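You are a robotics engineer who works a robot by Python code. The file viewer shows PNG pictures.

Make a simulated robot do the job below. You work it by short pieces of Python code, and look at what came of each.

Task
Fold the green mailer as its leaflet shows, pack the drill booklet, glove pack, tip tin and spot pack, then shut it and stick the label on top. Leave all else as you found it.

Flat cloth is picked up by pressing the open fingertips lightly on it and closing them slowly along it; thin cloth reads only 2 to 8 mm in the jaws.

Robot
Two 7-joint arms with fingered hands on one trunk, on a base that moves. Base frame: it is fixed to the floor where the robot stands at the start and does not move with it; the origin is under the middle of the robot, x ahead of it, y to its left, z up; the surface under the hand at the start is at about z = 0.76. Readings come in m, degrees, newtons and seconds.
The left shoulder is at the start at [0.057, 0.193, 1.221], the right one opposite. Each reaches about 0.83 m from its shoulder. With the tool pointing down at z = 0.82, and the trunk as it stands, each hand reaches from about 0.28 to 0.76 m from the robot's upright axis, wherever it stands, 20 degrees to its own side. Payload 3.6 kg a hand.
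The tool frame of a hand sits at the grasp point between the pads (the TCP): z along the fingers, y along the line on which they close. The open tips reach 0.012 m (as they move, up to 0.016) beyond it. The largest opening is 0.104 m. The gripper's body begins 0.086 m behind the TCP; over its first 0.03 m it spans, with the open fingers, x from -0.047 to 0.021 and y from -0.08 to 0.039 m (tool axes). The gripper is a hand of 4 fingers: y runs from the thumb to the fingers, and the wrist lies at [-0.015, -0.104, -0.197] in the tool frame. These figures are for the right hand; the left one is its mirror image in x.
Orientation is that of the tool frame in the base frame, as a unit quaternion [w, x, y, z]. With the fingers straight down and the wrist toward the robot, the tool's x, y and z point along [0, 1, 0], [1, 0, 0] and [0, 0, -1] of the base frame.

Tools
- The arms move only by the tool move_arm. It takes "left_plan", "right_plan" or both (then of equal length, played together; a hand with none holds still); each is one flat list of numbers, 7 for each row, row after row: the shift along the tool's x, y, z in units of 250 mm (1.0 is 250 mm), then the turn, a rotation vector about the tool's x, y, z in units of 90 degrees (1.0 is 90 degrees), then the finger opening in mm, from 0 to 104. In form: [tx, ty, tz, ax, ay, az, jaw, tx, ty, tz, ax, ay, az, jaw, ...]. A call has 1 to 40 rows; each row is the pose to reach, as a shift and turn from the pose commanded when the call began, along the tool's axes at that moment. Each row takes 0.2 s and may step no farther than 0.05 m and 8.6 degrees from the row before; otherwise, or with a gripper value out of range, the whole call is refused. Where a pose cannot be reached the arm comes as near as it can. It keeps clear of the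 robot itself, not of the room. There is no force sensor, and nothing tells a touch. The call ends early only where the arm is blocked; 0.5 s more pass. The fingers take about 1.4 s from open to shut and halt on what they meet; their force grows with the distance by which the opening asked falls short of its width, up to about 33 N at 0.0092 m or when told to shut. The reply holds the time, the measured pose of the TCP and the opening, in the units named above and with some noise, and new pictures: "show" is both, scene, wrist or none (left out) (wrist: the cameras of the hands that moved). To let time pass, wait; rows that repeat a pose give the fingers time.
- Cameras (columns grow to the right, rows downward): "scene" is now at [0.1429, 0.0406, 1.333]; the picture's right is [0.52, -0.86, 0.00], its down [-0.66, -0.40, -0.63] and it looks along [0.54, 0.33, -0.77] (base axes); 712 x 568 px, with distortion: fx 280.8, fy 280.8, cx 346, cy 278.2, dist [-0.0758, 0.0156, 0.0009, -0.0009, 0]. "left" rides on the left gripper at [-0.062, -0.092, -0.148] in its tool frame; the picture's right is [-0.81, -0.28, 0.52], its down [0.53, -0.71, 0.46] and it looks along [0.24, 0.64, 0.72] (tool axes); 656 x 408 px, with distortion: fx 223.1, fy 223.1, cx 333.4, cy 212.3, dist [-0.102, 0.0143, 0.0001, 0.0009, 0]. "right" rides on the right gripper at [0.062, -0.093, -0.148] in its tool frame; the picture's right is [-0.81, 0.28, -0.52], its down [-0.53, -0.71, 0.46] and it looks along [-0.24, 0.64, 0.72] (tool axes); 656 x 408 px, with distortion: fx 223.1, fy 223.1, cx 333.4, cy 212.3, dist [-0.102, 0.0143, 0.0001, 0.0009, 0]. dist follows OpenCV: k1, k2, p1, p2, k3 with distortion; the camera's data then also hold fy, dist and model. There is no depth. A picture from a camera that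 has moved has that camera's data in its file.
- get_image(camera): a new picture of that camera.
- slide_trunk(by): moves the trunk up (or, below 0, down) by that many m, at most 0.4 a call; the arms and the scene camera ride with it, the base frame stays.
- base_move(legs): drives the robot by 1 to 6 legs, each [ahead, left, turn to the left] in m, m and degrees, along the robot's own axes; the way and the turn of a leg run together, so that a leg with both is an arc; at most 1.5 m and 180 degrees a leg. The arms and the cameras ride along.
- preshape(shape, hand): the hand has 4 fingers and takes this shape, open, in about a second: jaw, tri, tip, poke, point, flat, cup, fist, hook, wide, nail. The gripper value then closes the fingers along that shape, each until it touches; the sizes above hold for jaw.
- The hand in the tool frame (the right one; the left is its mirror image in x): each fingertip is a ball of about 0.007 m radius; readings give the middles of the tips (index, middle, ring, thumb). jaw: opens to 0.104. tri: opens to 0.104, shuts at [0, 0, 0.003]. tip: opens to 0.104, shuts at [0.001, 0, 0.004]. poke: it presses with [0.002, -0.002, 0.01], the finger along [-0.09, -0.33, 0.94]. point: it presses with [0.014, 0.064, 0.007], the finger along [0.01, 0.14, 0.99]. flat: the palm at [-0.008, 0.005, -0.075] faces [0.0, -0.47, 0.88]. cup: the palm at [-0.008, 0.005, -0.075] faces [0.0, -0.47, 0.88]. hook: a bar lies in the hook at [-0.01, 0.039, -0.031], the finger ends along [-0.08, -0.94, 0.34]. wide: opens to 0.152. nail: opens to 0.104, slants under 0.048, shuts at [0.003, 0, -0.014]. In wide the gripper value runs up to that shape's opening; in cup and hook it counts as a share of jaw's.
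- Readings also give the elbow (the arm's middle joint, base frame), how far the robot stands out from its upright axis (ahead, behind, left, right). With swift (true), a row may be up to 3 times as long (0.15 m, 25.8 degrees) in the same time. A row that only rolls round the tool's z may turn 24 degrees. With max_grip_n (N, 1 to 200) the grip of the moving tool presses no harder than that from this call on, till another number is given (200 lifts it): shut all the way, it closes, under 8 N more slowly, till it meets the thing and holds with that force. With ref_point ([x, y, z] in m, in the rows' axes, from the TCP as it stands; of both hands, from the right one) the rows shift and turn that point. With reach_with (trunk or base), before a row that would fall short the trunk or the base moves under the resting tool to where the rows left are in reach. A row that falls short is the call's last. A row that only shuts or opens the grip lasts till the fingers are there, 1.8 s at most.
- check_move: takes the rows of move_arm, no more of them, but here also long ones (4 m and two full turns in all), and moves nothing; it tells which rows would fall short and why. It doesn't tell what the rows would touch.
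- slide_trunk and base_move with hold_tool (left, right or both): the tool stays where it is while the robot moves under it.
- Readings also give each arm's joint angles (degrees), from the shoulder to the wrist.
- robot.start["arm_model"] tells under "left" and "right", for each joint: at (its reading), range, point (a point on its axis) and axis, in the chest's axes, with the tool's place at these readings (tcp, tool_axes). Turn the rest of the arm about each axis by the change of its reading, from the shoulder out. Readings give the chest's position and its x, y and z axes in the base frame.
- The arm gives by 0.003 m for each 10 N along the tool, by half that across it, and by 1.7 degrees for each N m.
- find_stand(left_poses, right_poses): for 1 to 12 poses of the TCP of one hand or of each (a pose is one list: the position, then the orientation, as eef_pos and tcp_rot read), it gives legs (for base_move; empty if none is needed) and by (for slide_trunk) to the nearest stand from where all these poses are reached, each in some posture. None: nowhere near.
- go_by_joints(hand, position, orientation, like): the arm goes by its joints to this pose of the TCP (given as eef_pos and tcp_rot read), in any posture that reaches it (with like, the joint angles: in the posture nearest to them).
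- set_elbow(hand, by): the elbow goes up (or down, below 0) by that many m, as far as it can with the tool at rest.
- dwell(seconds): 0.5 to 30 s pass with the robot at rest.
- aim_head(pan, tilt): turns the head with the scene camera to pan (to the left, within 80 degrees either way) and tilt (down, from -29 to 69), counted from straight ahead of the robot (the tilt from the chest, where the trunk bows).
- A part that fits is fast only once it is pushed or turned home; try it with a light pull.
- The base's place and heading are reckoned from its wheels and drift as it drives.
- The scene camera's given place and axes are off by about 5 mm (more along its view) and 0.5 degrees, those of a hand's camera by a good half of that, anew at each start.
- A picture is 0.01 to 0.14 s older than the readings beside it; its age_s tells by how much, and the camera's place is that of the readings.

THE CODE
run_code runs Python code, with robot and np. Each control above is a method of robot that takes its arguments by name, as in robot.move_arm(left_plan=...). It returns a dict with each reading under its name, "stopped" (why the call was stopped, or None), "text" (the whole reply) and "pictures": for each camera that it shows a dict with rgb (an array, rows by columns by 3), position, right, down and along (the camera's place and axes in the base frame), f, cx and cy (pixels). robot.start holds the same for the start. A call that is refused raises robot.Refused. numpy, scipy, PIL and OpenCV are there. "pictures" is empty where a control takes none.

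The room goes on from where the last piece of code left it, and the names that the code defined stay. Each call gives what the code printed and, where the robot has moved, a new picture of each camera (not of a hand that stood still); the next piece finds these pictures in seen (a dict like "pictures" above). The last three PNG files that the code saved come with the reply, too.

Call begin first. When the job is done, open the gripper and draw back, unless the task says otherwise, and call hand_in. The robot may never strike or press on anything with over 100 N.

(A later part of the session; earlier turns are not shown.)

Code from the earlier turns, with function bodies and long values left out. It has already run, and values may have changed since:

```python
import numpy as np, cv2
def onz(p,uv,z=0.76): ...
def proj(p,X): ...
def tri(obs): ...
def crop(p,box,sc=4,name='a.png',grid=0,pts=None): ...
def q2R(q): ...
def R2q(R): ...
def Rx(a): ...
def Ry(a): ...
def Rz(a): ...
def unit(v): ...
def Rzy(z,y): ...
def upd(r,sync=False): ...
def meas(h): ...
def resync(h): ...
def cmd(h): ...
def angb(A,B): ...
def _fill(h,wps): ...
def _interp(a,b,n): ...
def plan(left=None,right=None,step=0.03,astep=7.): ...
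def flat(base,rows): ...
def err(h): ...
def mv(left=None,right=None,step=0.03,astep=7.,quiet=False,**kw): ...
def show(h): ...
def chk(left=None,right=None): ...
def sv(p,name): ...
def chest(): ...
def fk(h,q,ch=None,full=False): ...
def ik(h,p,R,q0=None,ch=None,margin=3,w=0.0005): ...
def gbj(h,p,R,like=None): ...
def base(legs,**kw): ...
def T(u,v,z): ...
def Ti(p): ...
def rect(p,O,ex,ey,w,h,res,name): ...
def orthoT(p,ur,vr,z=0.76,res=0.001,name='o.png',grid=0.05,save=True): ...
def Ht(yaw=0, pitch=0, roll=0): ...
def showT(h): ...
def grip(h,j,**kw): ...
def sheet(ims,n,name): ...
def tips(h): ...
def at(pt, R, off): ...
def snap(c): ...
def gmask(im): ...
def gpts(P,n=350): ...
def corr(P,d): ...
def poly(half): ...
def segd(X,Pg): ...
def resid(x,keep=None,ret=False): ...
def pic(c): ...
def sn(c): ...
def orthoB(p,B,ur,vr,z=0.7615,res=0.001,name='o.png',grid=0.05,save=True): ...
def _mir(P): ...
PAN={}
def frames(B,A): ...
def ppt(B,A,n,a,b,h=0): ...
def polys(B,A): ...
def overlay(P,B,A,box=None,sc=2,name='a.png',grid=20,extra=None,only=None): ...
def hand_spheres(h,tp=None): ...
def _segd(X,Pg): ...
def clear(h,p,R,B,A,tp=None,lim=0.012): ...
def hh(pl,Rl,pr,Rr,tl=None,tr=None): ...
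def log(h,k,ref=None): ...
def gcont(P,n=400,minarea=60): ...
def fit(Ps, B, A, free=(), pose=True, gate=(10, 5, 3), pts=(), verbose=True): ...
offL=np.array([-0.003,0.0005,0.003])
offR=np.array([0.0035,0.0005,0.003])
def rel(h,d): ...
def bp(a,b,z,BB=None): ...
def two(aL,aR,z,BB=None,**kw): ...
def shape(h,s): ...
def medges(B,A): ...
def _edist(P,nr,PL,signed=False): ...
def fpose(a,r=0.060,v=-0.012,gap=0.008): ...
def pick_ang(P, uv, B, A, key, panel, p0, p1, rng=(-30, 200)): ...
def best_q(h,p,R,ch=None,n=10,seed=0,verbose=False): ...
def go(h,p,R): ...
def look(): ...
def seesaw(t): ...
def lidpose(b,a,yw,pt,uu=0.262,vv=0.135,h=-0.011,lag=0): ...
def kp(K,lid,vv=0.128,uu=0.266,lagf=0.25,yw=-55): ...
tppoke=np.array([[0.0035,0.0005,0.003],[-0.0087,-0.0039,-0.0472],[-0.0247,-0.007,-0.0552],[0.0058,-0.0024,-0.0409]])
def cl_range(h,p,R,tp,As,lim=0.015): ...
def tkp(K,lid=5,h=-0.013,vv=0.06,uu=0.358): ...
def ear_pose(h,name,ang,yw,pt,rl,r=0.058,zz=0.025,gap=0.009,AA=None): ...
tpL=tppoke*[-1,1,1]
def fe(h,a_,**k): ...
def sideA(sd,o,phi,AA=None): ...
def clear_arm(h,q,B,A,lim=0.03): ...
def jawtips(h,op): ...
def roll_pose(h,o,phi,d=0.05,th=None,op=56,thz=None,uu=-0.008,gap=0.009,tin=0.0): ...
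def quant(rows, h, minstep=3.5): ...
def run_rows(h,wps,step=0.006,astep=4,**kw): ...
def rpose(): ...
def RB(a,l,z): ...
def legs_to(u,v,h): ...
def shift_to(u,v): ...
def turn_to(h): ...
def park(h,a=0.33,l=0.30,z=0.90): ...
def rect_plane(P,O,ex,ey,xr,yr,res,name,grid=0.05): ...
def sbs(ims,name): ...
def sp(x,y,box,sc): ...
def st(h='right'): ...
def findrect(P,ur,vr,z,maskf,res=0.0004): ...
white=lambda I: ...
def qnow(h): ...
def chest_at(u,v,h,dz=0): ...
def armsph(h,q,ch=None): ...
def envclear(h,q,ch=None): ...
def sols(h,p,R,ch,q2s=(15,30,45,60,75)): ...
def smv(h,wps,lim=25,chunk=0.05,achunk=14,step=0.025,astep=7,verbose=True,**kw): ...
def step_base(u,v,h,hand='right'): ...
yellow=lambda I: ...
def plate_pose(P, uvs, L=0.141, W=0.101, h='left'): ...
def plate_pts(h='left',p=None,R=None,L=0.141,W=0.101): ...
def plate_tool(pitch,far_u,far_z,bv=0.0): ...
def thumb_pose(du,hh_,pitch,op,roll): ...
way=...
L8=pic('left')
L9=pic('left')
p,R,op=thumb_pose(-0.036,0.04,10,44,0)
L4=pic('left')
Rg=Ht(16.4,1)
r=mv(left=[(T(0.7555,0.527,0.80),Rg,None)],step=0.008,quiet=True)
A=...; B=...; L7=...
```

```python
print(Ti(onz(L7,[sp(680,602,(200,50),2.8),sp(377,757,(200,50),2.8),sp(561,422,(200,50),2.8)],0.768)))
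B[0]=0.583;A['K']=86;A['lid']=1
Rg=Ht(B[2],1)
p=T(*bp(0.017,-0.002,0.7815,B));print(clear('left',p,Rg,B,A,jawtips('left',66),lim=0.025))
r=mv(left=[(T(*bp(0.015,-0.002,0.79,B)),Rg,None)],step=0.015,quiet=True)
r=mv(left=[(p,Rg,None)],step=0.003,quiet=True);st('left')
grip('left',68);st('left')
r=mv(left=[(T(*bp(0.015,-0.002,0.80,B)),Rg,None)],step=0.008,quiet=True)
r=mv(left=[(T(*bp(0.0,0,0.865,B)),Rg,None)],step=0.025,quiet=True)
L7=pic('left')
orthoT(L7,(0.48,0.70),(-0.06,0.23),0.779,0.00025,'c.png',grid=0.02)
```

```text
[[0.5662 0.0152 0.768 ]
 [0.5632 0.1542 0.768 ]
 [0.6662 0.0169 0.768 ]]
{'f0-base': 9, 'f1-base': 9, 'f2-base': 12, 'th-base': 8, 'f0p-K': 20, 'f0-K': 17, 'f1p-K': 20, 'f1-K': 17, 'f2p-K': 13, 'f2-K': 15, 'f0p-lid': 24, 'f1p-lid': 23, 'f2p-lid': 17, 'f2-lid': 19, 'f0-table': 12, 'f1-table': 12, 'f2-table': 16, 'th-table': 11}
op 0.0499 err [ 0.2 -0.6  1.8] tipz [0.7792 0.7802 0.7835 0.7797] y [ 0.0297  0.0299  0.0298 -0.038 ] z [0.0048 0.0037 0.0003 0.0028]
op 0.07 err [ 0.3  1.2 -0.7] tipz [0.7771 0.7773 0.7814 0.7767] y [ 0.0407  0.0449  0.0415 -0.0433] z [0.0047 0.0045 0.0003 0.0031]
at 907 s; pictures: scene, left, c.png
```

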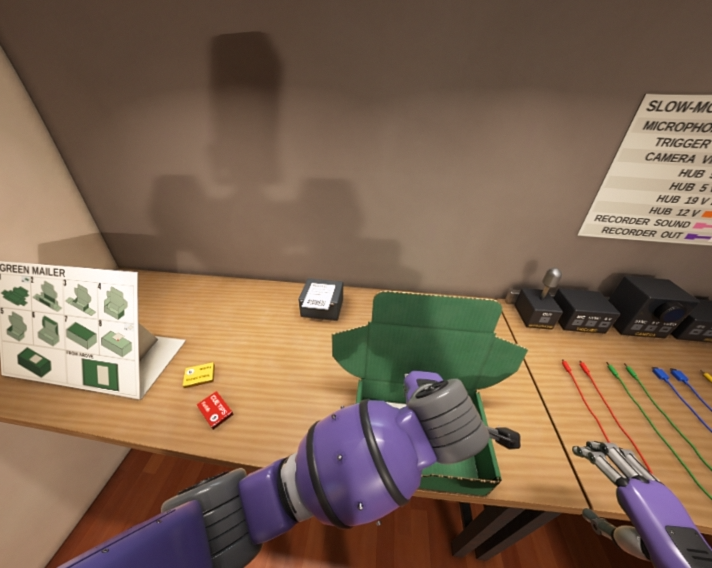

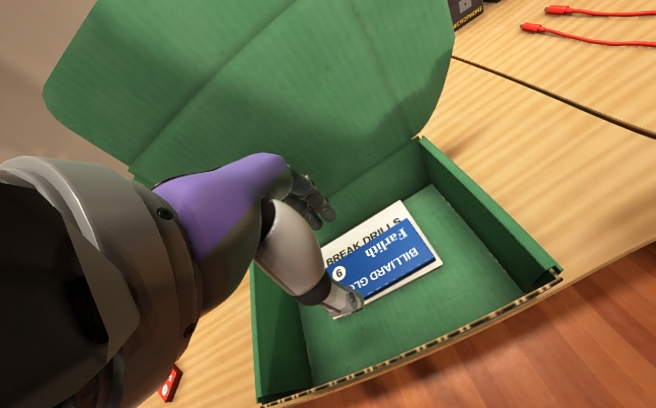

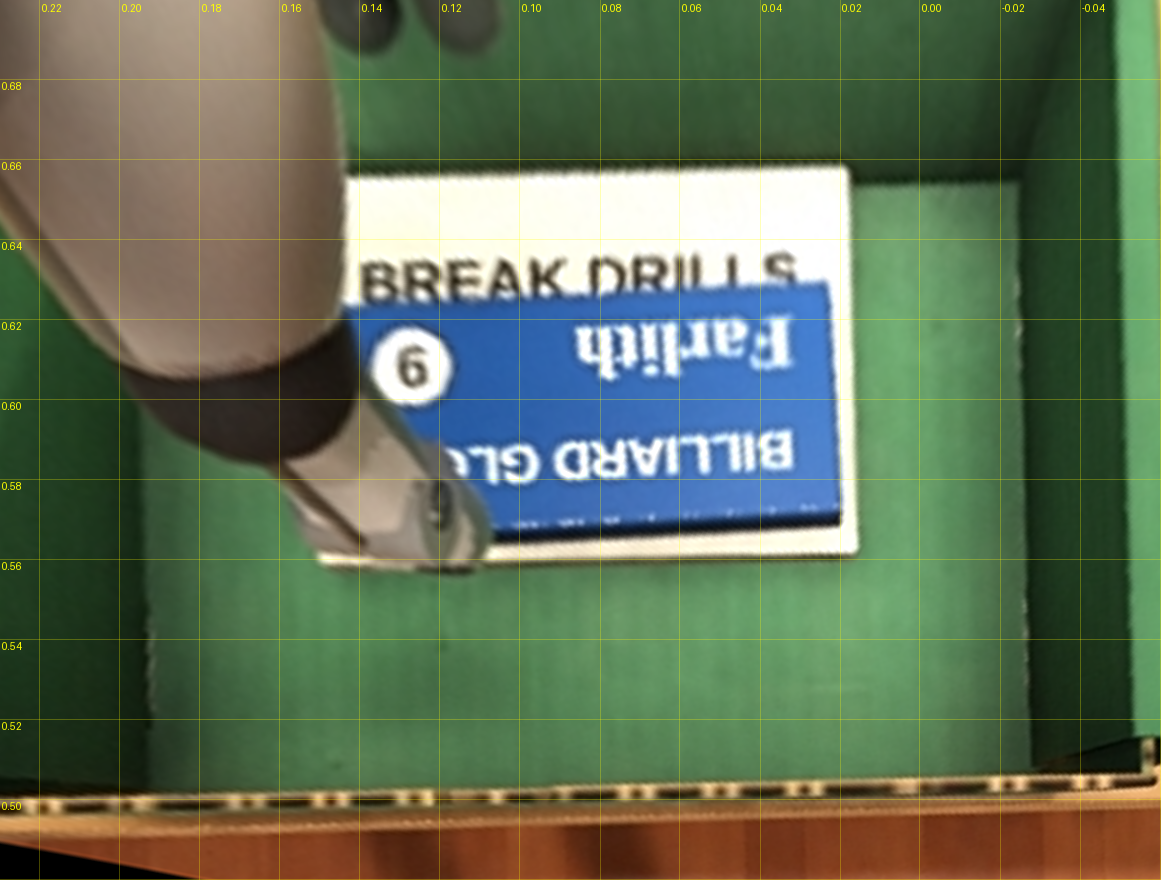

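```python
ok=smv('left',[(T(0.565,0.33,0.865),Ht(-10,1),72),(T(0.583,0.528,0.83),Ht(-33.7,1),72)],chunk=0.12,step=0.03)
L4=pic('left');st('left')
orthoT(L4,(0.50,0.68),(0.44,0.64),0.776,0.0002,'c.png',grid=0.02)
```

```text
[0.577 0.167 0.865] [ 50.  16. -55. 115.   0. -94.  54.] elb [0.342 0.428 0.959] ('upper', 363)
[0.571 0.249 0.865] [ 46.  31. -48. 124.  11. -87.  49.] elb [0.313 0.508 0.976] ('upper', 339)
[0.565 0.33  0.865] [ 40.  47. -39. 128.  22. -75.  43.] elb [0.271 0.576 1.014] ('fore', 339)
[0.574 0.429 0.847] [ 36.  66. -36. 117.  45. -48.  22.] elb [0.238 0.642 1.091] ('palm', 262)
[0.583 0.528 0.83 ] [ 39.  73. -38.  97.  87. -36. -27.] elb [0.237 0.654 1.127] ('palm', 162)
op 0.0713 err [-1.   1.  -0.4] tipz [0.8268 0.8263 0.8307 0.8258] y [ 0.0423  0.0419  0.0429 -0.0436] z [ 0.0036  0.0041 -0.0002  0.0029]
at 913 s; pictures: scene, left, c.png
```

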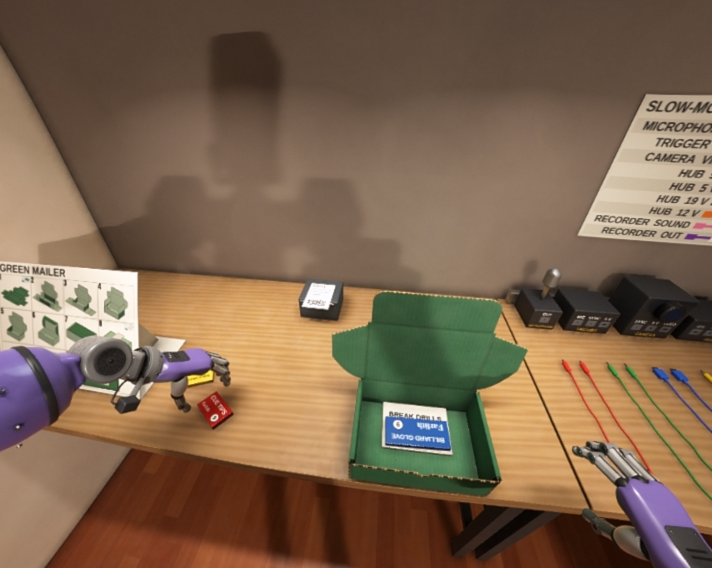

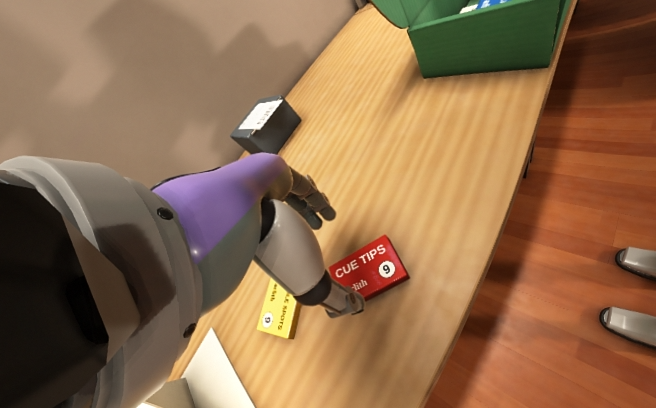

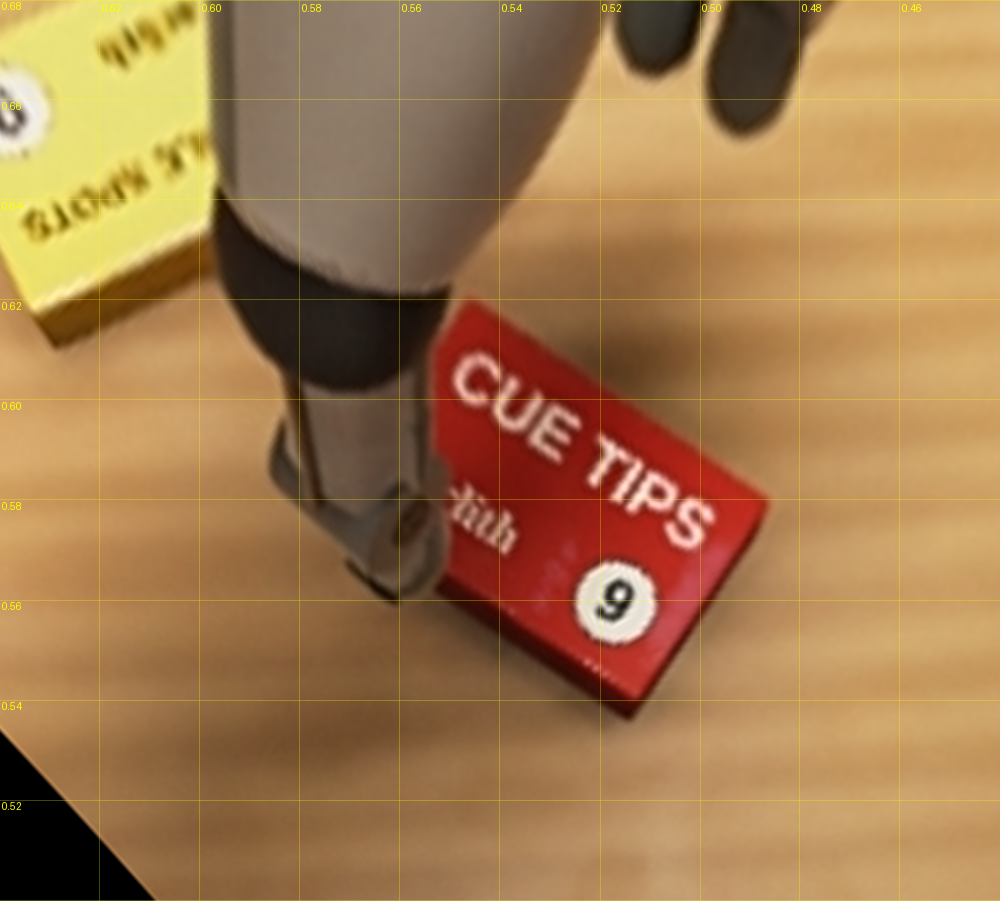

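```python
Rg=Ht(-34,1)
r=mv(left=[(T(0.579,0.528,0.785),Rg,66)],step=0.012,quiet=True)
r=mv(left=[(T(0.579,0.528,0.7725),Rg,None)],step=0.004,quiet=True);st('left');z0=meas('left')[0][2]
grip('left',0,max_grip_n=10);st('left')
r=mv(left=[(T(0.579,0.528,0.80),Rg,None)],step=0.008,quiet=True);st('left')
if r['left_opening']>0.037:
    ok=smv('left',[(T(0.575,0.43,0.82),Ht(-20,1),None),(T(0.575,0.32,0.865),Ht(-5,1),None),(T(0.59,0.12,0.865),Ht(3,1),None)],chunk=0.12,step=0.02,verbose=False);st('left')
    r=mv(left=[(T(0.598,0.120,0.805),Ht(3,1),None)],step=0.015,quiet=True);st('left')
    L7=pic('left')
    sbs([orthoT(L7,(0.52,0.68),(0.0,0.20),0.780,0.0003,'c.png',grid=0.02),orthoT(L7,(0.52,0.68),(0.0,0.20),0.7587+0.016+meas('left')[0][2]-z0,0.0003,'c.png',grid=0.02)],'c.png')
```

```text
op 0.0662 err [ 0.2 -0.5 -0.5] tipz [0.768  0.768  0.7725 0.7678] y [ 0.0399  0.0414  0.0414 -0.041 ] z [0.0048 0.0048 0.0002 0.0034]
op 0.0433 err [-0.1 -0.3 -0.5] tipz [0.7688 0.7687 0.7724 0.7686] y [ 0.0267  0.0267  0.0276 -0.0332] z [0.0037 0.0038 0.0001 0.0028]
op 0.0429 err [ 0.5 -0.3  1.5] tipz [0.7983 0.7982 0.8019 0.7981] y [ 0.0267  0.0267  0.0276 -0.0332] z [0.0037 0.0038 0.0001 0.0028]
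op 0.0426 err [1.1 0.3 0.6] tipz [0.8624 0.8624 0.8662 0.8622] y [ 0.0267  0.0267  0.0273 -0.0332] z [0.0037 0.0038 0.     0.0028]
op 0.0418 err [ 0.6 -0.6 -1.5] tipz [0.8002 0.8002 0.8041 0.8001] y [ 0.0267  0.0267  0.0269 -0.0332] z [0.0037 0.0038 0.     0.0028]
at 927 s; pictures: scene, left, c.png
```

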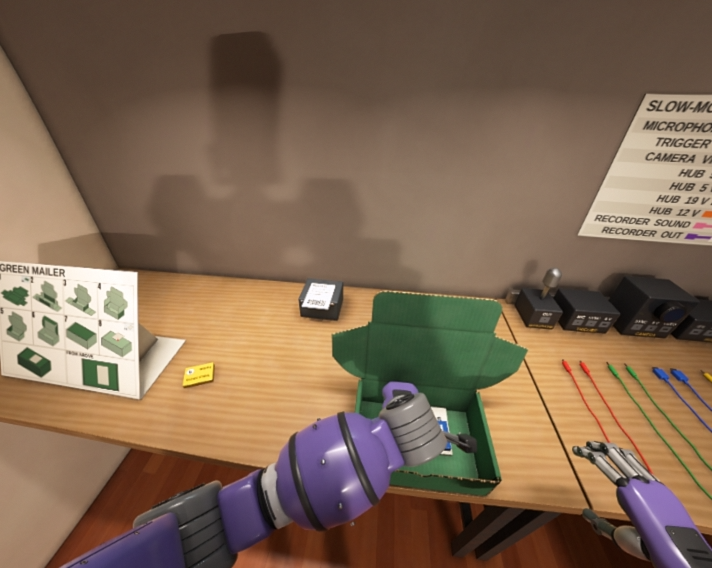

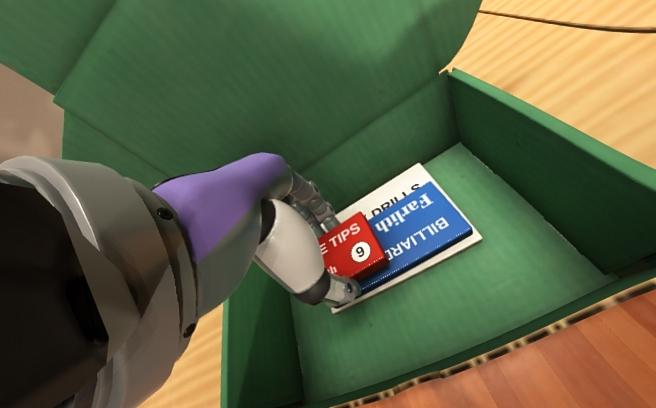

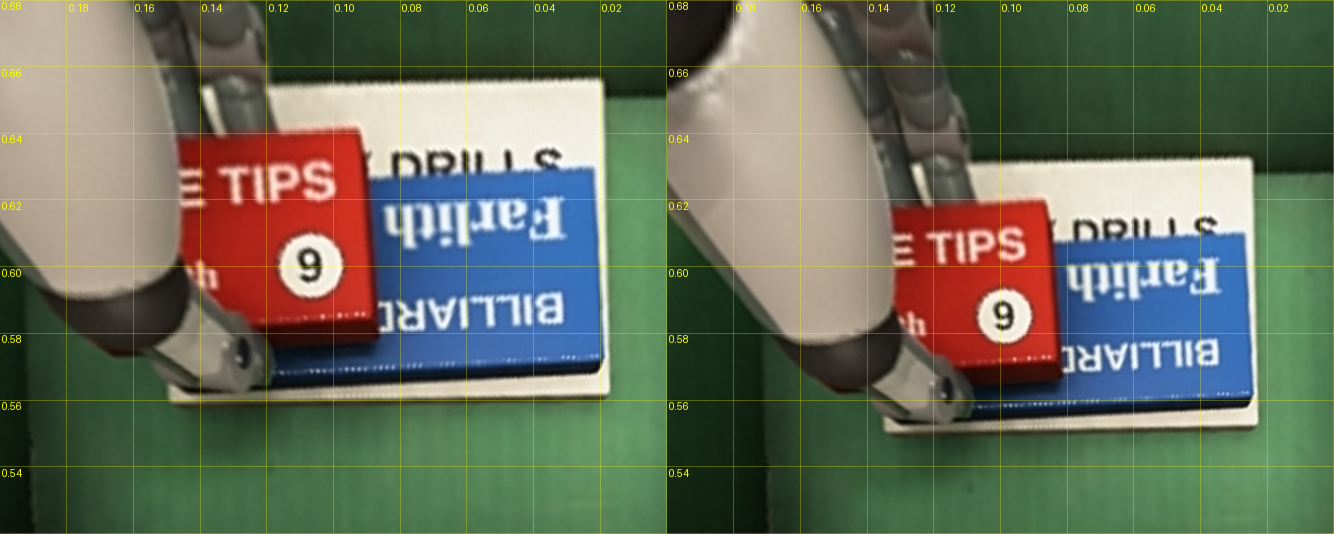

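```python
r=mv(left=[(T(0.598,0.123,0.7940),Ht(3,1),None)],step=0.003,quiet=True);st('left')
grip('left',62);st('left')
r=mv(left=[(T(0.597,0.123,0.815),Ht(3,1),None)],step=0.008,quiet=True)
r=mv(left=[(T(0.585,0.11,0.87),Ht(3,1),None)],step=0.025,quiet=True)
L7=pic('left');orthoT(L7,(0.52,0.68),(0.0,0.20),0.796,0.0003,'a.png',grid=0.02)
ok=smv('left',[(T(0.57,0.33,0.865),Ht(8,1),72),(T(0.61,0.52,0.84),Ht(22,1),72),(T(0.658,0.617,0.82),Ht(26,1),72)],chunk=0.1,step=0.03)
L4=pic('left');st('left')
orthoT(L4,(0.58,0.74),(0.53,0.71),0.769,0.0002,'c.png',grid=0.02)
```

```text
op 0.0418 err [-1.1  0.   2.2] tipz [0.7931 0.793  0.7969 0.7926] y [ 0.0267  0.0267  0.0269 -0.0332] z [0.0037 0.0038 0.     0.0028]
op 0.0618 err [-0.3 -1.2  0.4] tipz [0.791  0.7916 0.795  0.79  ] y [ 0.0378  0.0386  0.0387 -0.0394] z [0.0041 0.0036 0.0003 0.0036]
[0.58  0.183 0.868] [ 49.  15. -53. 116.  -2. -99.  57.] elb [0.337 0.423 0.954] ('upper', 366)
[0.575 0.257 0.867] [ 44.  27. -47. 124.   3. -95.  56.] elb [0.312 0.486 0.964] ('upper', 347)
[0.57  0.33  0.865] [ 39.  38. -39. 127.  10. -89.  56.] elb [0.28  0.542 0.985] ('fore', 349)
[0.59  0.425 0.852] [ 34.  48. -30. 121.  17. -79.  57.] elb [0.252 0.588 1.016] ('f2p', 248)
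[0.61 0.52 0.84] [ 32.  54. -22. 110.  23. -69.  55.] elb [0.24  0.611 1.042] ('f2p', 147)
[0.634 0.568 0.83 ] [ 35.  54. -22.  99.  27. -63.  50.] elb [0.252 0.611 1.043] ('f2p', 99)
[0.658 0.617 0.82 ] [ 40.  54. -23.  87.  30. -57.  44.] elb [0.266 0.609 1.044] ('palm', 52)
op 0.072 err [ 0.6  1.2 -0.4] tipz [0.8163 0.8168 0.8202 0.8155] y [ 0.0424  0.043   0.0431 -0.043 ] z [0.0042 0.0037 0.0002 0.0032]
at 939 s; pictures: scene, left, a.png, c.png
```

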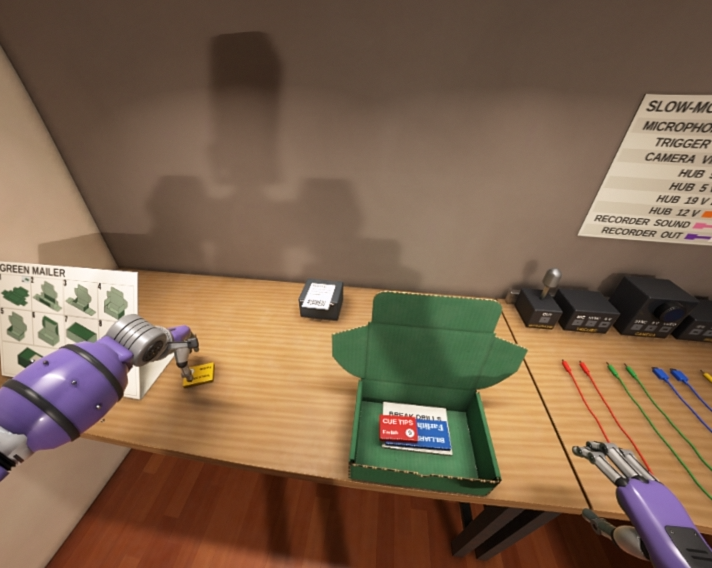

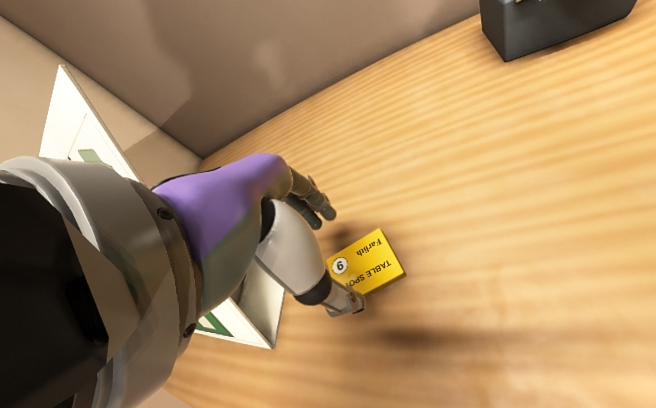

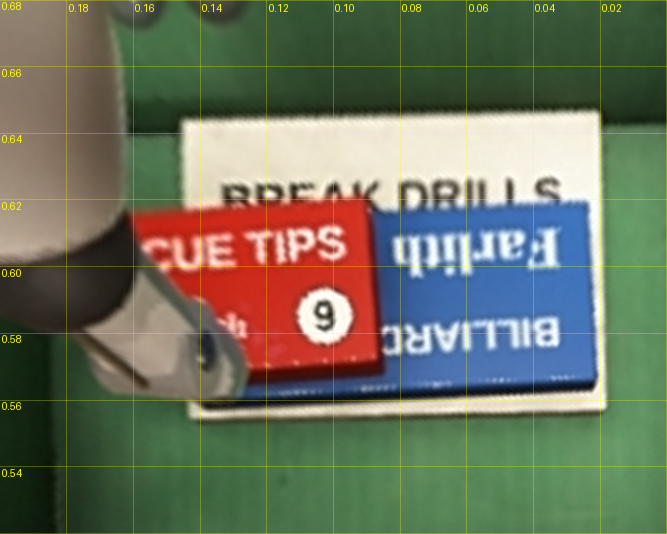

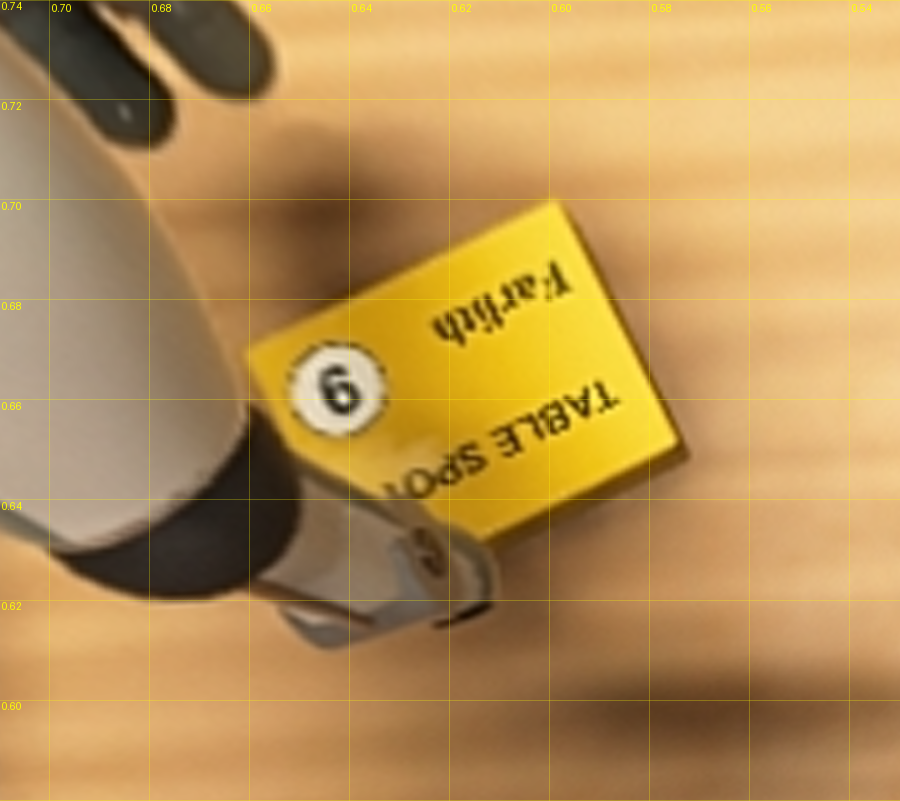

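```python
Rg=Ht(26.3,1)
r=mv(left=[(T(0.661,0.6145,0.782),Rg,70)],step=0.012,quiet=True)
r=mv(left=[(T(0.661,0.6145,0.7712),Rg,None)],step=0.004,quiet=True);st('left');z0=meas('left')[0][2]
grip('left',0,max_grip_n=10);st('left')
r=mv(left=[(T(0.661,0.6145,0.80),Rg,None)],step=0.008,quiet=True);st('left')
if r['left_opening']>0.043:
    ok=smv('left',[(T(0.60,0.46,0.81),Ht(15,1),None),(T(0.575,0.32,0.865),Ht(5,1),None),(T(0.595,0.05,0.865),Ht(3,1),None)],chunk=0.12,step=0.02,verbose=False);st('left')
    print(hh(*meas('left'),*meas('right')))
    r=mv(left=[(T(0.602,0.044,0.812),Ht(3,1),None)],step=0.015,quiet=True);st('left')
    L7=pic('left')
    sbs([orthoT(L7,(0.52,0.68),(-0.02,0.18),0.780,0.0003,'c.png',grid=0.02),orthoT(L7,(0.52,0.68),(-0.02,0.18),0.7587+0.010+meas('left')[0][2]-z0,0.0003,'c.png',grid=0.02)],'c.png')
```

```text
op 0.0711 err [ 0.4 -0.3  1.2] tipz [0.7697 0.7693 0.7731 0.7689] y [ 0.0423  0.042   0.0431 -0.0429] z [0.0037 0.004  0.0002 0.0025]
op 0.05 err [0.1 0.1 1.3] tipz [0.7689 0.7689 0.7736 0.7681] y [ 0.029   0.0289  0.0273 -0.0378] z [ 0.0042  0.0042 -0.0006  0.0036]
op 0.0477 err [ 0.1 -0.2  0.1] tipz [0.7965 0.7965 0.8012 0.796 ] y [ 0.0276  0.0279  0.0273 -0.0357] z [ 0.0042  0.0041 -0.0006  0.0033]
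op 0.0477 err [-0.6  1.   0.4] tipz [0.863  0.8629 0.8661 0.8614] y [ 0.0279  0.0283  0.0281 -0.0372] z [0.0031 0.0032 0.     0.0031]
(108, 'cam', 'f0p')
op 0.0477 err [-0.4  0.3  0.2] tipz [0.8098 0.8097 0.8129 0.8082] y [ 0.0279  0.0283  0.0281 -0.0372] z [0.0031 0.0032 0.     0.0031]
at 955 s; pictures: scene, left, c.png
```

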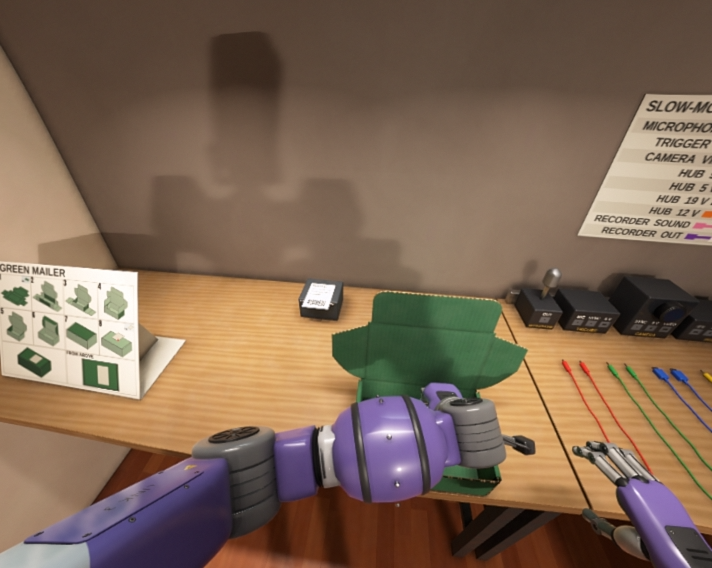

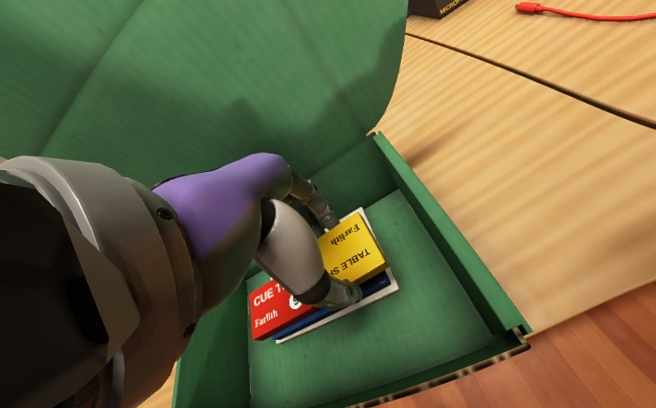

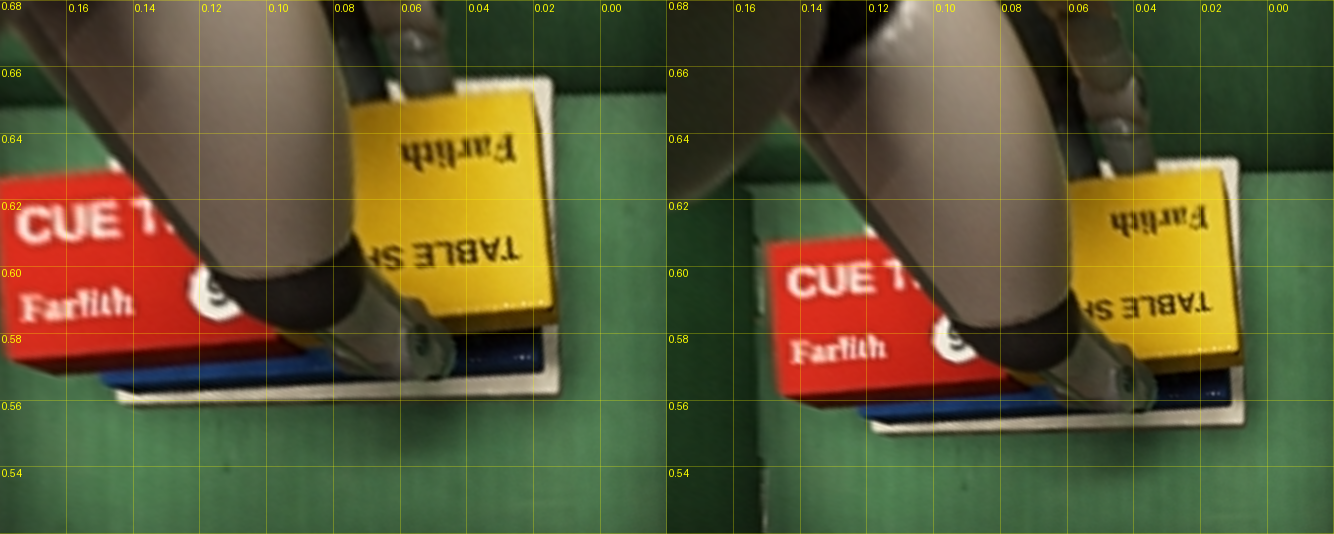

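```python
Rg=Ht(2,1)
r=mv(left=[(T(0.601,0.041,0.808),Rg,None),(T(0.601,0.041,0.7945),Rg,None)],step=0.003,quiet=True);st('left')
grip('left',66);st('left')
r=mv(left=[(T(0.600,0.041,0.815),Rg,None)],step=0.008,quiet=True)
r=mv(left=[(T(0.585,0.06,0.875),Rg,None),(T(0.53,0.30,0.89),Ht(-10,20),None)],step=0.025,quiet=True,max_grip_n=200)
upd(robot.aim_head(pan=-8,tilt=42))
S8=pic('scene');L8=pic('left');R8=pic('right')
B,A=fit([S8,L8,R8],B,A,free=('K','lid','fL','fR','tuck','F'))
overlay(S8,B,A,(220,200,500,500),4,'a.png')
for n in ('lid','tuck','fL','fR','K','F'): print(n,PAN[n][0],PAN[n][1],np.round(PAN[n][2],4).tolist())
```

```text
op 0.0476 err [-0.2  1.   0.6] tipz [0.7925 0.7925 0.7957 0.7913] y [ 0.0279  0.0283  0.0281 -0.0372] z [0.0031 0.0032 0.     0.0031]
op 0.0662 err [-1.5  0.7  0.4] tipz [0.7916 0.7907 0.7949 0.7912] y [ 0.0393  0.0401  0.0403 -0.0423] z [0.004  0.005  0.0009 0.0029]
B [0.5831, 0.0864, 1.3816] A {'F': 77.7, 'K': 84.9, 'lid': 2.6, 'fL': 7.9, 'eKL': 90.0, 'eFL': 90.0, 'eKR': 90.0, 'eFR': 90.0, 'oR': 90.0, 'sR': 90.0, 'iR': 90.0, 'oL': 90.0, 'sL': 90.0, 'iL': 90.0, 'fR': 2.8, 'tuck': 1.1} n [279, 259, 288] med 0.4
lid K ((0.161, 0), (0, -1)) [[0.161, -0.115], [0.322, -0.115], [0.322, 0.115], [0.161, 0.115]]
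tuck lid ((0.322, 0), (0, -1)) [[0.322, -0.11], [0.38, -0.109], [0.393, -0.095], [0.393, 0.095], [0.38, 0.109], [0.322, 0.11]]
fL lid ((0, 0.115), (1, 0)) [[0.163, 0.115], [0.166, 0.128], [0.1774, 0.146], [0.2055, 0.1694], [0.235, 0.184], [0.29, 0.184], [0.315, 0.115]]
fR lid ((0, -0.115), (-1, 0)) [[0.163, -0.115], [0.166, -0.128], [0.1774, -0.146], [0.2055, -0.1694], [0.235, -0.184], [0.29, -0.184], [0.315, -0.115]]
K base ((0.082, 0), (0, -1)) [[0.082, -0.1225], [0.161, -0.1225], [0.161, 0.1225], [0.082, 0.1225]]
F base ((-0.082, 0), (0, 1)) [[-0.082, -0.1225], [-0.1595, -0.1225], [-0.1595, 0.1225], [-0.082, 0.1225]]
at 963 s; pictures: scene, left, a.png
```

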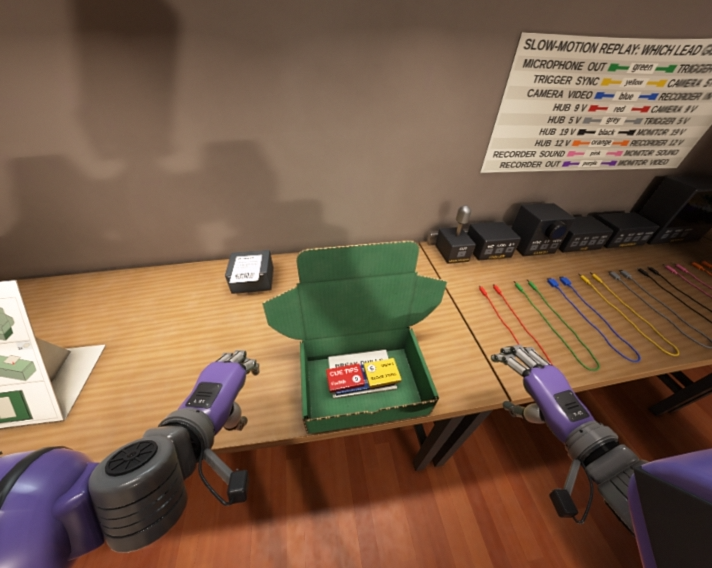

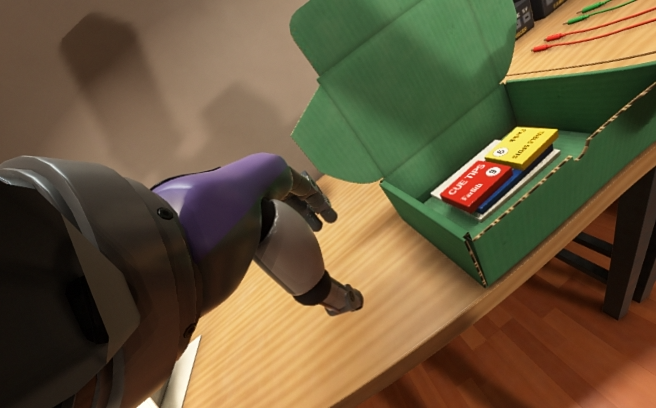

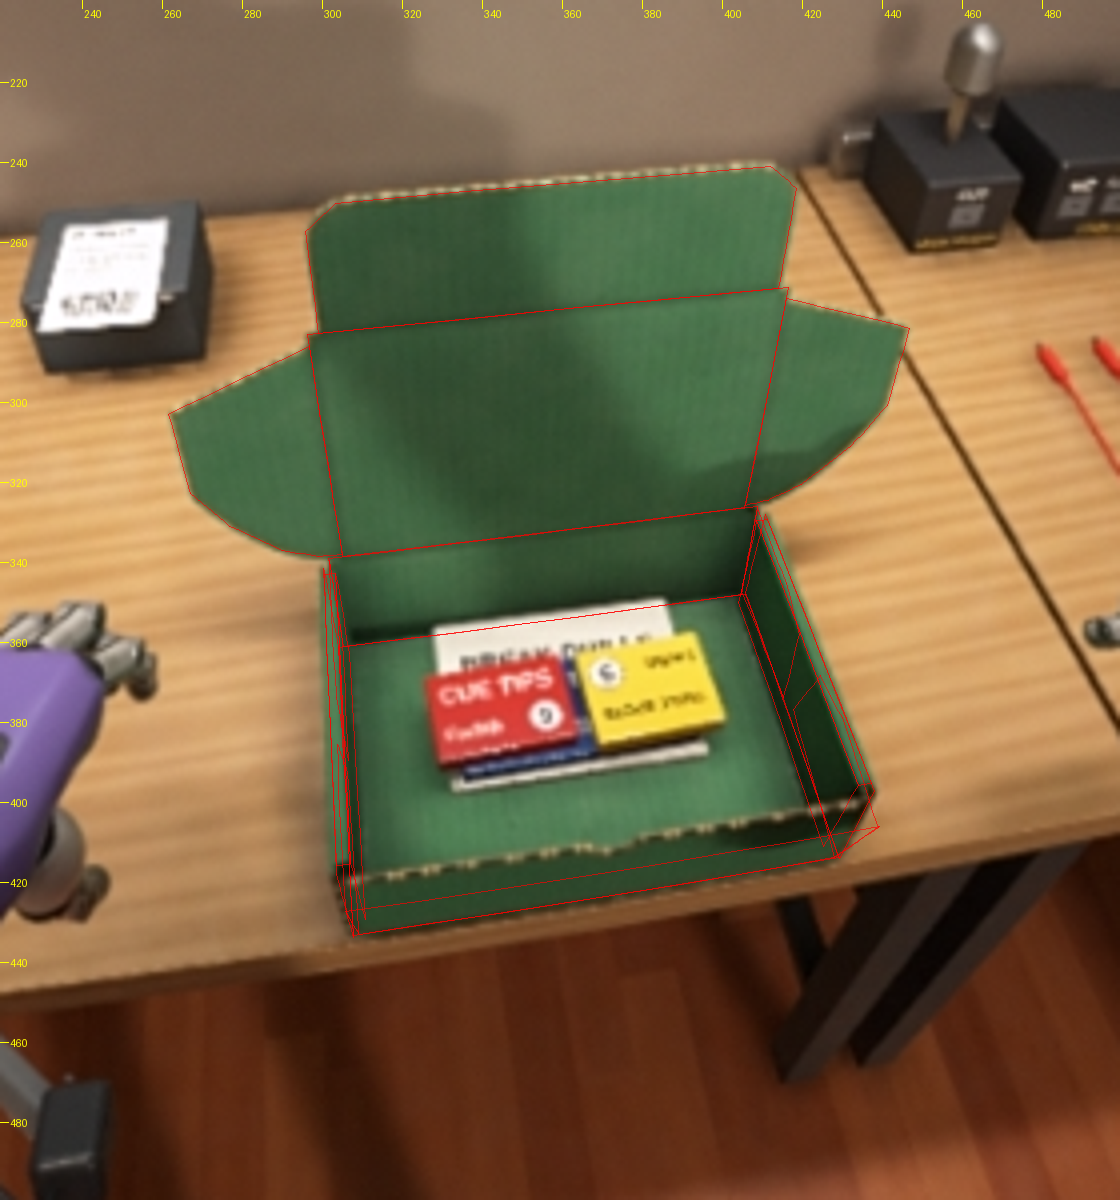

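```python
A['F']=87.0
shift_to(0.13,0.085)
S8=pic('scene');L8=pic('left');R8=pic('right')
B,A=fit([S8,L8,R8],B,A,free=('K','lid','fL','fR','tuck'))
print(tpL if 'tpL' in globals() else None, tppoke if 'tppoke' in globals() else None, offL, offR)
TPR=np.array([[0.002,0.0011,0.0031],[-0.0093,-0.0043,-0.0464],[-0.0251,-0.007,-0.0552],[0.0062,-0.0031,-0.0411]]);TPL=TPR*[-1,1,1]
for yaw in (55,65,75,85):
    for du in (-0.037,-0.045):
        R=Ht(yaw,21);p=at(bp(du,0.0,0.768,B),R,TPR[0])
        print(yaw,du,clear('right',p,R,B,A,TPR,lim=0.015))
R=Ht(72,21);p=at(bp(-0.04,0.0,0.768,B),R,TPR[0]);q=best_q('right',p,R,verbose=True);print(np.round(Ti(fk('right',q,None,True)[2]),3),clear_arm('right',q,B,A))
```

```text
None [0.0923, 0.1297, 21.2] [0.454, 0.26, 0.513, 0.463]
robot T [0.1313 0.0901 1.1   ]
B [0.5826, 0.0892, 1.456] A {'F': 87.0, 'K': 83.9, 'lid': 3.4, 'fL': 8.9, 'eKL': 90.0, 'eFL': 90.0, 'eKR': 90.0, 'eFR': 90.0, 'oR': 90.0, 'sR': 90.0, 'iR': 90.0, 'oL': 90.0, 'sL': 90.0, 'iL': 90.0, 'fR': 3.1, 'tuck': 2.9} n [338, 231, 250] med 0.72
[[-0.0035  0.0005  0.003 ]
 [ 0.0087 -0.0039 -0.0472]
 [ 0.0247 -0.007  -0.0552]
 [-0.0058 -0.0024 -0.0409]] [[ 0.0035  0.0005  0.003 ]
 [-0.0087 -0.0039 -0.0472]
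 [-0.0247 -0.007  -0.0552]
 [ 0.0058 -0.0024 -0.0409]] [-0.003   0.0005  0.003 ] [0.0035 0.0005 0.003 ]
55 -0.037 {'f0-base': -1, 'thp-F': -9, 'th-F': 8, 'palm-F': 15, 'f0-table': 2}
55 -0.045 {'f0-base': -1, 'thp-F': -14, 'th-F': 0, 'palm-F': 13, 'f0-table': 2}
65 -0.037 {'f0-base': -1, 'thp-F': 1, 'flange-oR': 14, 'flange-sR': 14, 'flange-iR': 14, 'f0-table': 2}
65 -0.045 {'f0-base': -1, 'thp-F': -7, 'th-F': 8, 'flange-F': 15, 'flange-oR': 14, 'flange-sR': 14, 'flange-iR': 14, 'f0-table': 2}
75 -0.037 {'f0-base': -1, 'thp-F': 12, 'flange-oR': 14, 'flange-sR': 14, 'flange-iR': 14, 'f0-table': 2}
75 -0.045 {'f0-base': -1, 'thp-F': 4, 'flange-oR': 14, 'flange-sR': 14, 'flange-iR': 14, 'f0-table': 2}
85 -0.037 {'f0-base': -1, 'flange-oR': 14, 'flange-sR': 14, 'flange-iR': 14, 'f0-table': 2}
85 -0.045 {'f0-base': -1, 'flange-oR': 14, 'flange-sR': 14, 'flange-iR': 14, 'f0-table': 2}
0.2 [ 35.  31. -41.  97.  75. -42. -54.]
0.21 [ 33.  29. -36.  97.  74. -45. -55.]
0.21 [ 33.  28. -36.  97.  73. -46. -56.]
0.22 [ 32.  27. -34.  97.  73. -47. -56.]
0.39 [  83.   42. -110.   97.   21.    2.   36.]
[[ 0.189 -0.034  1.224]
 [ 0.19  -0.102  1.224]
 [ 0.208 -0.151  1.146]
 [ 0.274 -0.247  0.96 ]
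 [ 0.354 -0.202  0.929]
 [ 0.506 -0.079  0.917]
 [ 0.521 -0.035  0.888]] {}
at 965 s; pictures: scene, right, left
```

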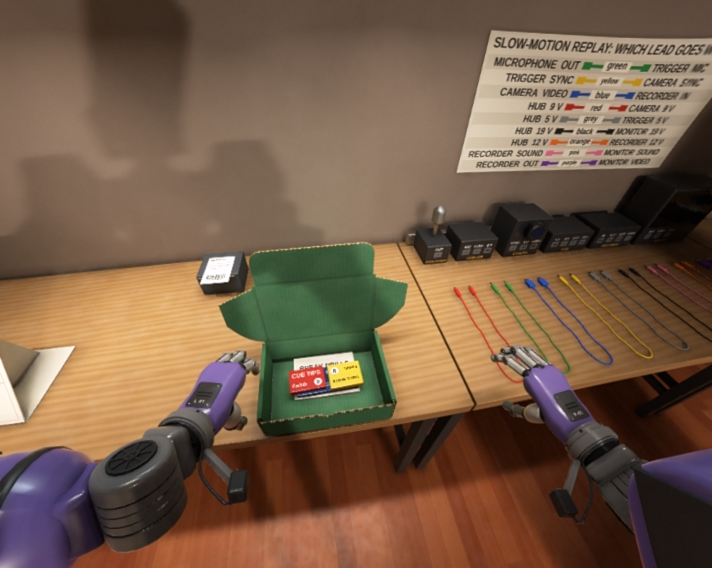

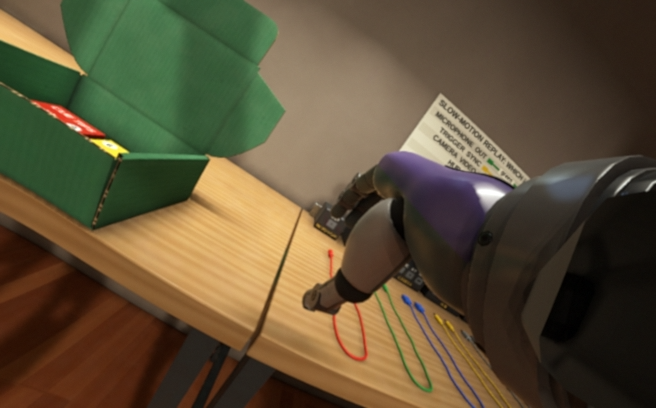

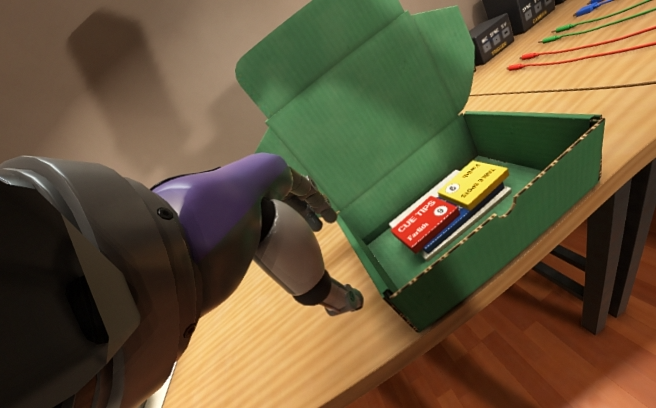

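```python
def flap_pose(side,phi,yaw,pitch,a=0.232,d=0.052,gap=0.0,AA=None):
    key='fL' if side=='left' else 'fR';sg=1 if side=='left' else -1
    A2=dict(AA or A);A2[key]=phi
    X=ppt(B,A2,key,a,sg*(0.115+d),-0.0085-gap)
    R=Ht(-sg*yaw+B[2],pitch)
    return at(X,R,(TPL if side=='left' else TPR)[0]),R,A2
Rh=Ht(83,20);ph=at(bp(-0.040,0.0,0.768,B),Rh,TPR[0])
q=None
for phi,yaw,pit in ((9,72,55),(30,65,55),(50,58,55),(70,52,55),(90,48,55),(110,45,55)):
    p,R,A2=flap_pose('left',phi,yaw,pit)
    if q is None: q=best_q('left',p,R,verbose=True)
    q,e,a=ik('left',p,R,q)
    print(phi,np.round(Ti(p),3),np.round(q),round(e,4),np.round(Ti(fk('left',q,None,True)[2][3]),3),clear('left',p,R,B,A2,TPL,lim=0.01),hh(p,R,ph,Rh,TPL,TPR),envclear('left',q)['leaf'],clear('right',ph,Rh,B,A2,TPR,lim=0.01))
```

```text
0.25 [ 60.  43. -49.  59. -20.  66.  69.]
0.25 [ 59.  42. -47.  59. -23.  67.  70.]
0.25 [ 59.  42. -46.  59. -23.  67.  70.]
0.26 [ 64.  45. -57.  59. -14.  65.  66.]
0.26 [ 56.  39. -38.  59. -31.  68.  74.]
9 [0.673 0.263 0.911] [ 60.  43. -49.  59. -20.  66.  69.] 0.0 [0.344 0.482 1.043] {'f0p-fL': 0, 'f0-fL': -7, 'f1p-fL': 5, 'f1-fL': 7} (190, 'f0', 'f2p') ('fore', 201) {'f0-base': -1, 'f0-table': 2}
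30 [0.654 0.259 0.912] [ 50.  49. -45.  75. -17.  52.  66.] 0.0 [0.3   0.507 1.039] {'f0p-fL': 2, 'f0-fL': -3, 'f1p-fL': 10} (179, 'f0', 'f2p') ('fore', 224) {'f0-base': -1, 'f0-table': 2}
50 [0.638 0.249 0.912] [ 41.  52. -40.  87. -13.  39.  62.] 0.0 [0.265 0.518 1.034] {'f0p-fL': 6, 'f0-fL': -1} (165, 'f0', 'f2p') ('fore', 258) {'f0-base': -1, 'f0-table': 2}
70 [0.626 0.235 0.913] [ 33.  51. -35.  96. -12.  29.  58.] 0.0 [0.239 0.517 1.024] {'f0-fL': -1} (149, 'f0', 'f2p') ('fore', 294) {'f0-base': -1, 'f0-table': 2}
90 [0.621 0.217 0.913] [ 28.  49. -32. 102. -12.  21.  55.] 0.0 [0.225 0.508 1.011] {'f0-fL': 0} (132, 'f0', 'f2p') ('fore', 325) {'f0-base': -1, 'f0-table': 2}
110 [0.621 0.199 0.913] [ 27.  46. -31. 105. -13.  15.  53.] 0.0 [0.22  0.495 0.997] {'f0-fL': -1} (116, 'f0', 'f2p') ('fore', 346) {'f0-base': -1, 'f0-table': 2}
at 965 s; pictures: none, as the robot has not moved
```

```python
shape('right','poke');shape('left','poke')
pl0,Rl0,_=flap_pose('left',9,80,55,d=0.10,gap=0.016);pl1,Rl1,_=flap_pose('left',9,80,55,d=0.052,gap=0.016)
r=mv(left=[(T(0.56,0.34,0.91),Ht(-40,45),None),(pl0,Rl0,None)],right=[(T(0.52,-0.10,0.90),Ht(45,25),None),(at(bp(-0.040,0,0.865,B),Rh,TPR[0]),Rh,None)],step=0.025,astep=6)
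print(Ti(np.array(r['left_elbow'])),Ti(np.array(r['right_elbow'])),envclear('left',qnow('left')),clear_arm('right',qnow('right'),B,A))
R8=pic('right');L8=pic('left');S8=pic('scene')
B,A=fit([S8,L8,R8],B,A,free=('K','lid','fL'))
overlay(R8,B,A,(100,0,600,408),2.5,'b.png',extra=[bp(-0.04,0,0.762,B)])
```

```text
left p [0.5303 0.5264 0.9116] err mm [-1.4 -1.3  1.4] 0.3deg open 0.0 J [77.4, 28.1, -50.6, 12.0, -29.4, 100.1, 64.1] t 974.8
right p [0.4811 0.2675 0.8671] err mm [-0.6 -0.2 -0.4] 0.4deg open 0.0002 J [119.2, 33.8, -142.0, 106.2, 55.3, 15.7, 20.1] t 974.8
[0.4262 0.4127 1.0775] [ 0.4627 -0.2565  1.2329] {'leaf': ('fore', 139), 'wall': ('palm', 382), 'lwall': 627} {}
B [0.5839, 0.0882, 1.7395] A {'F': 87.0, 'K': 88.2, 'lid': -2.4, 'fL': 8.3, 'eKL': 90.0, 'eFL': 90.0, 'eKR': 90.0, 'eFR': 90.0, 'oR': 90.0, 'sR': 90.0, 'iR': 90.0, 'oL': 90.0, 'sL': 90.0, 'iL': 90.0, 'fR': 3.1, 'tuck': 2.9} n [282, 356, 201] med 0.79
at 975 s; pictures: scene, right, left, b.png
```

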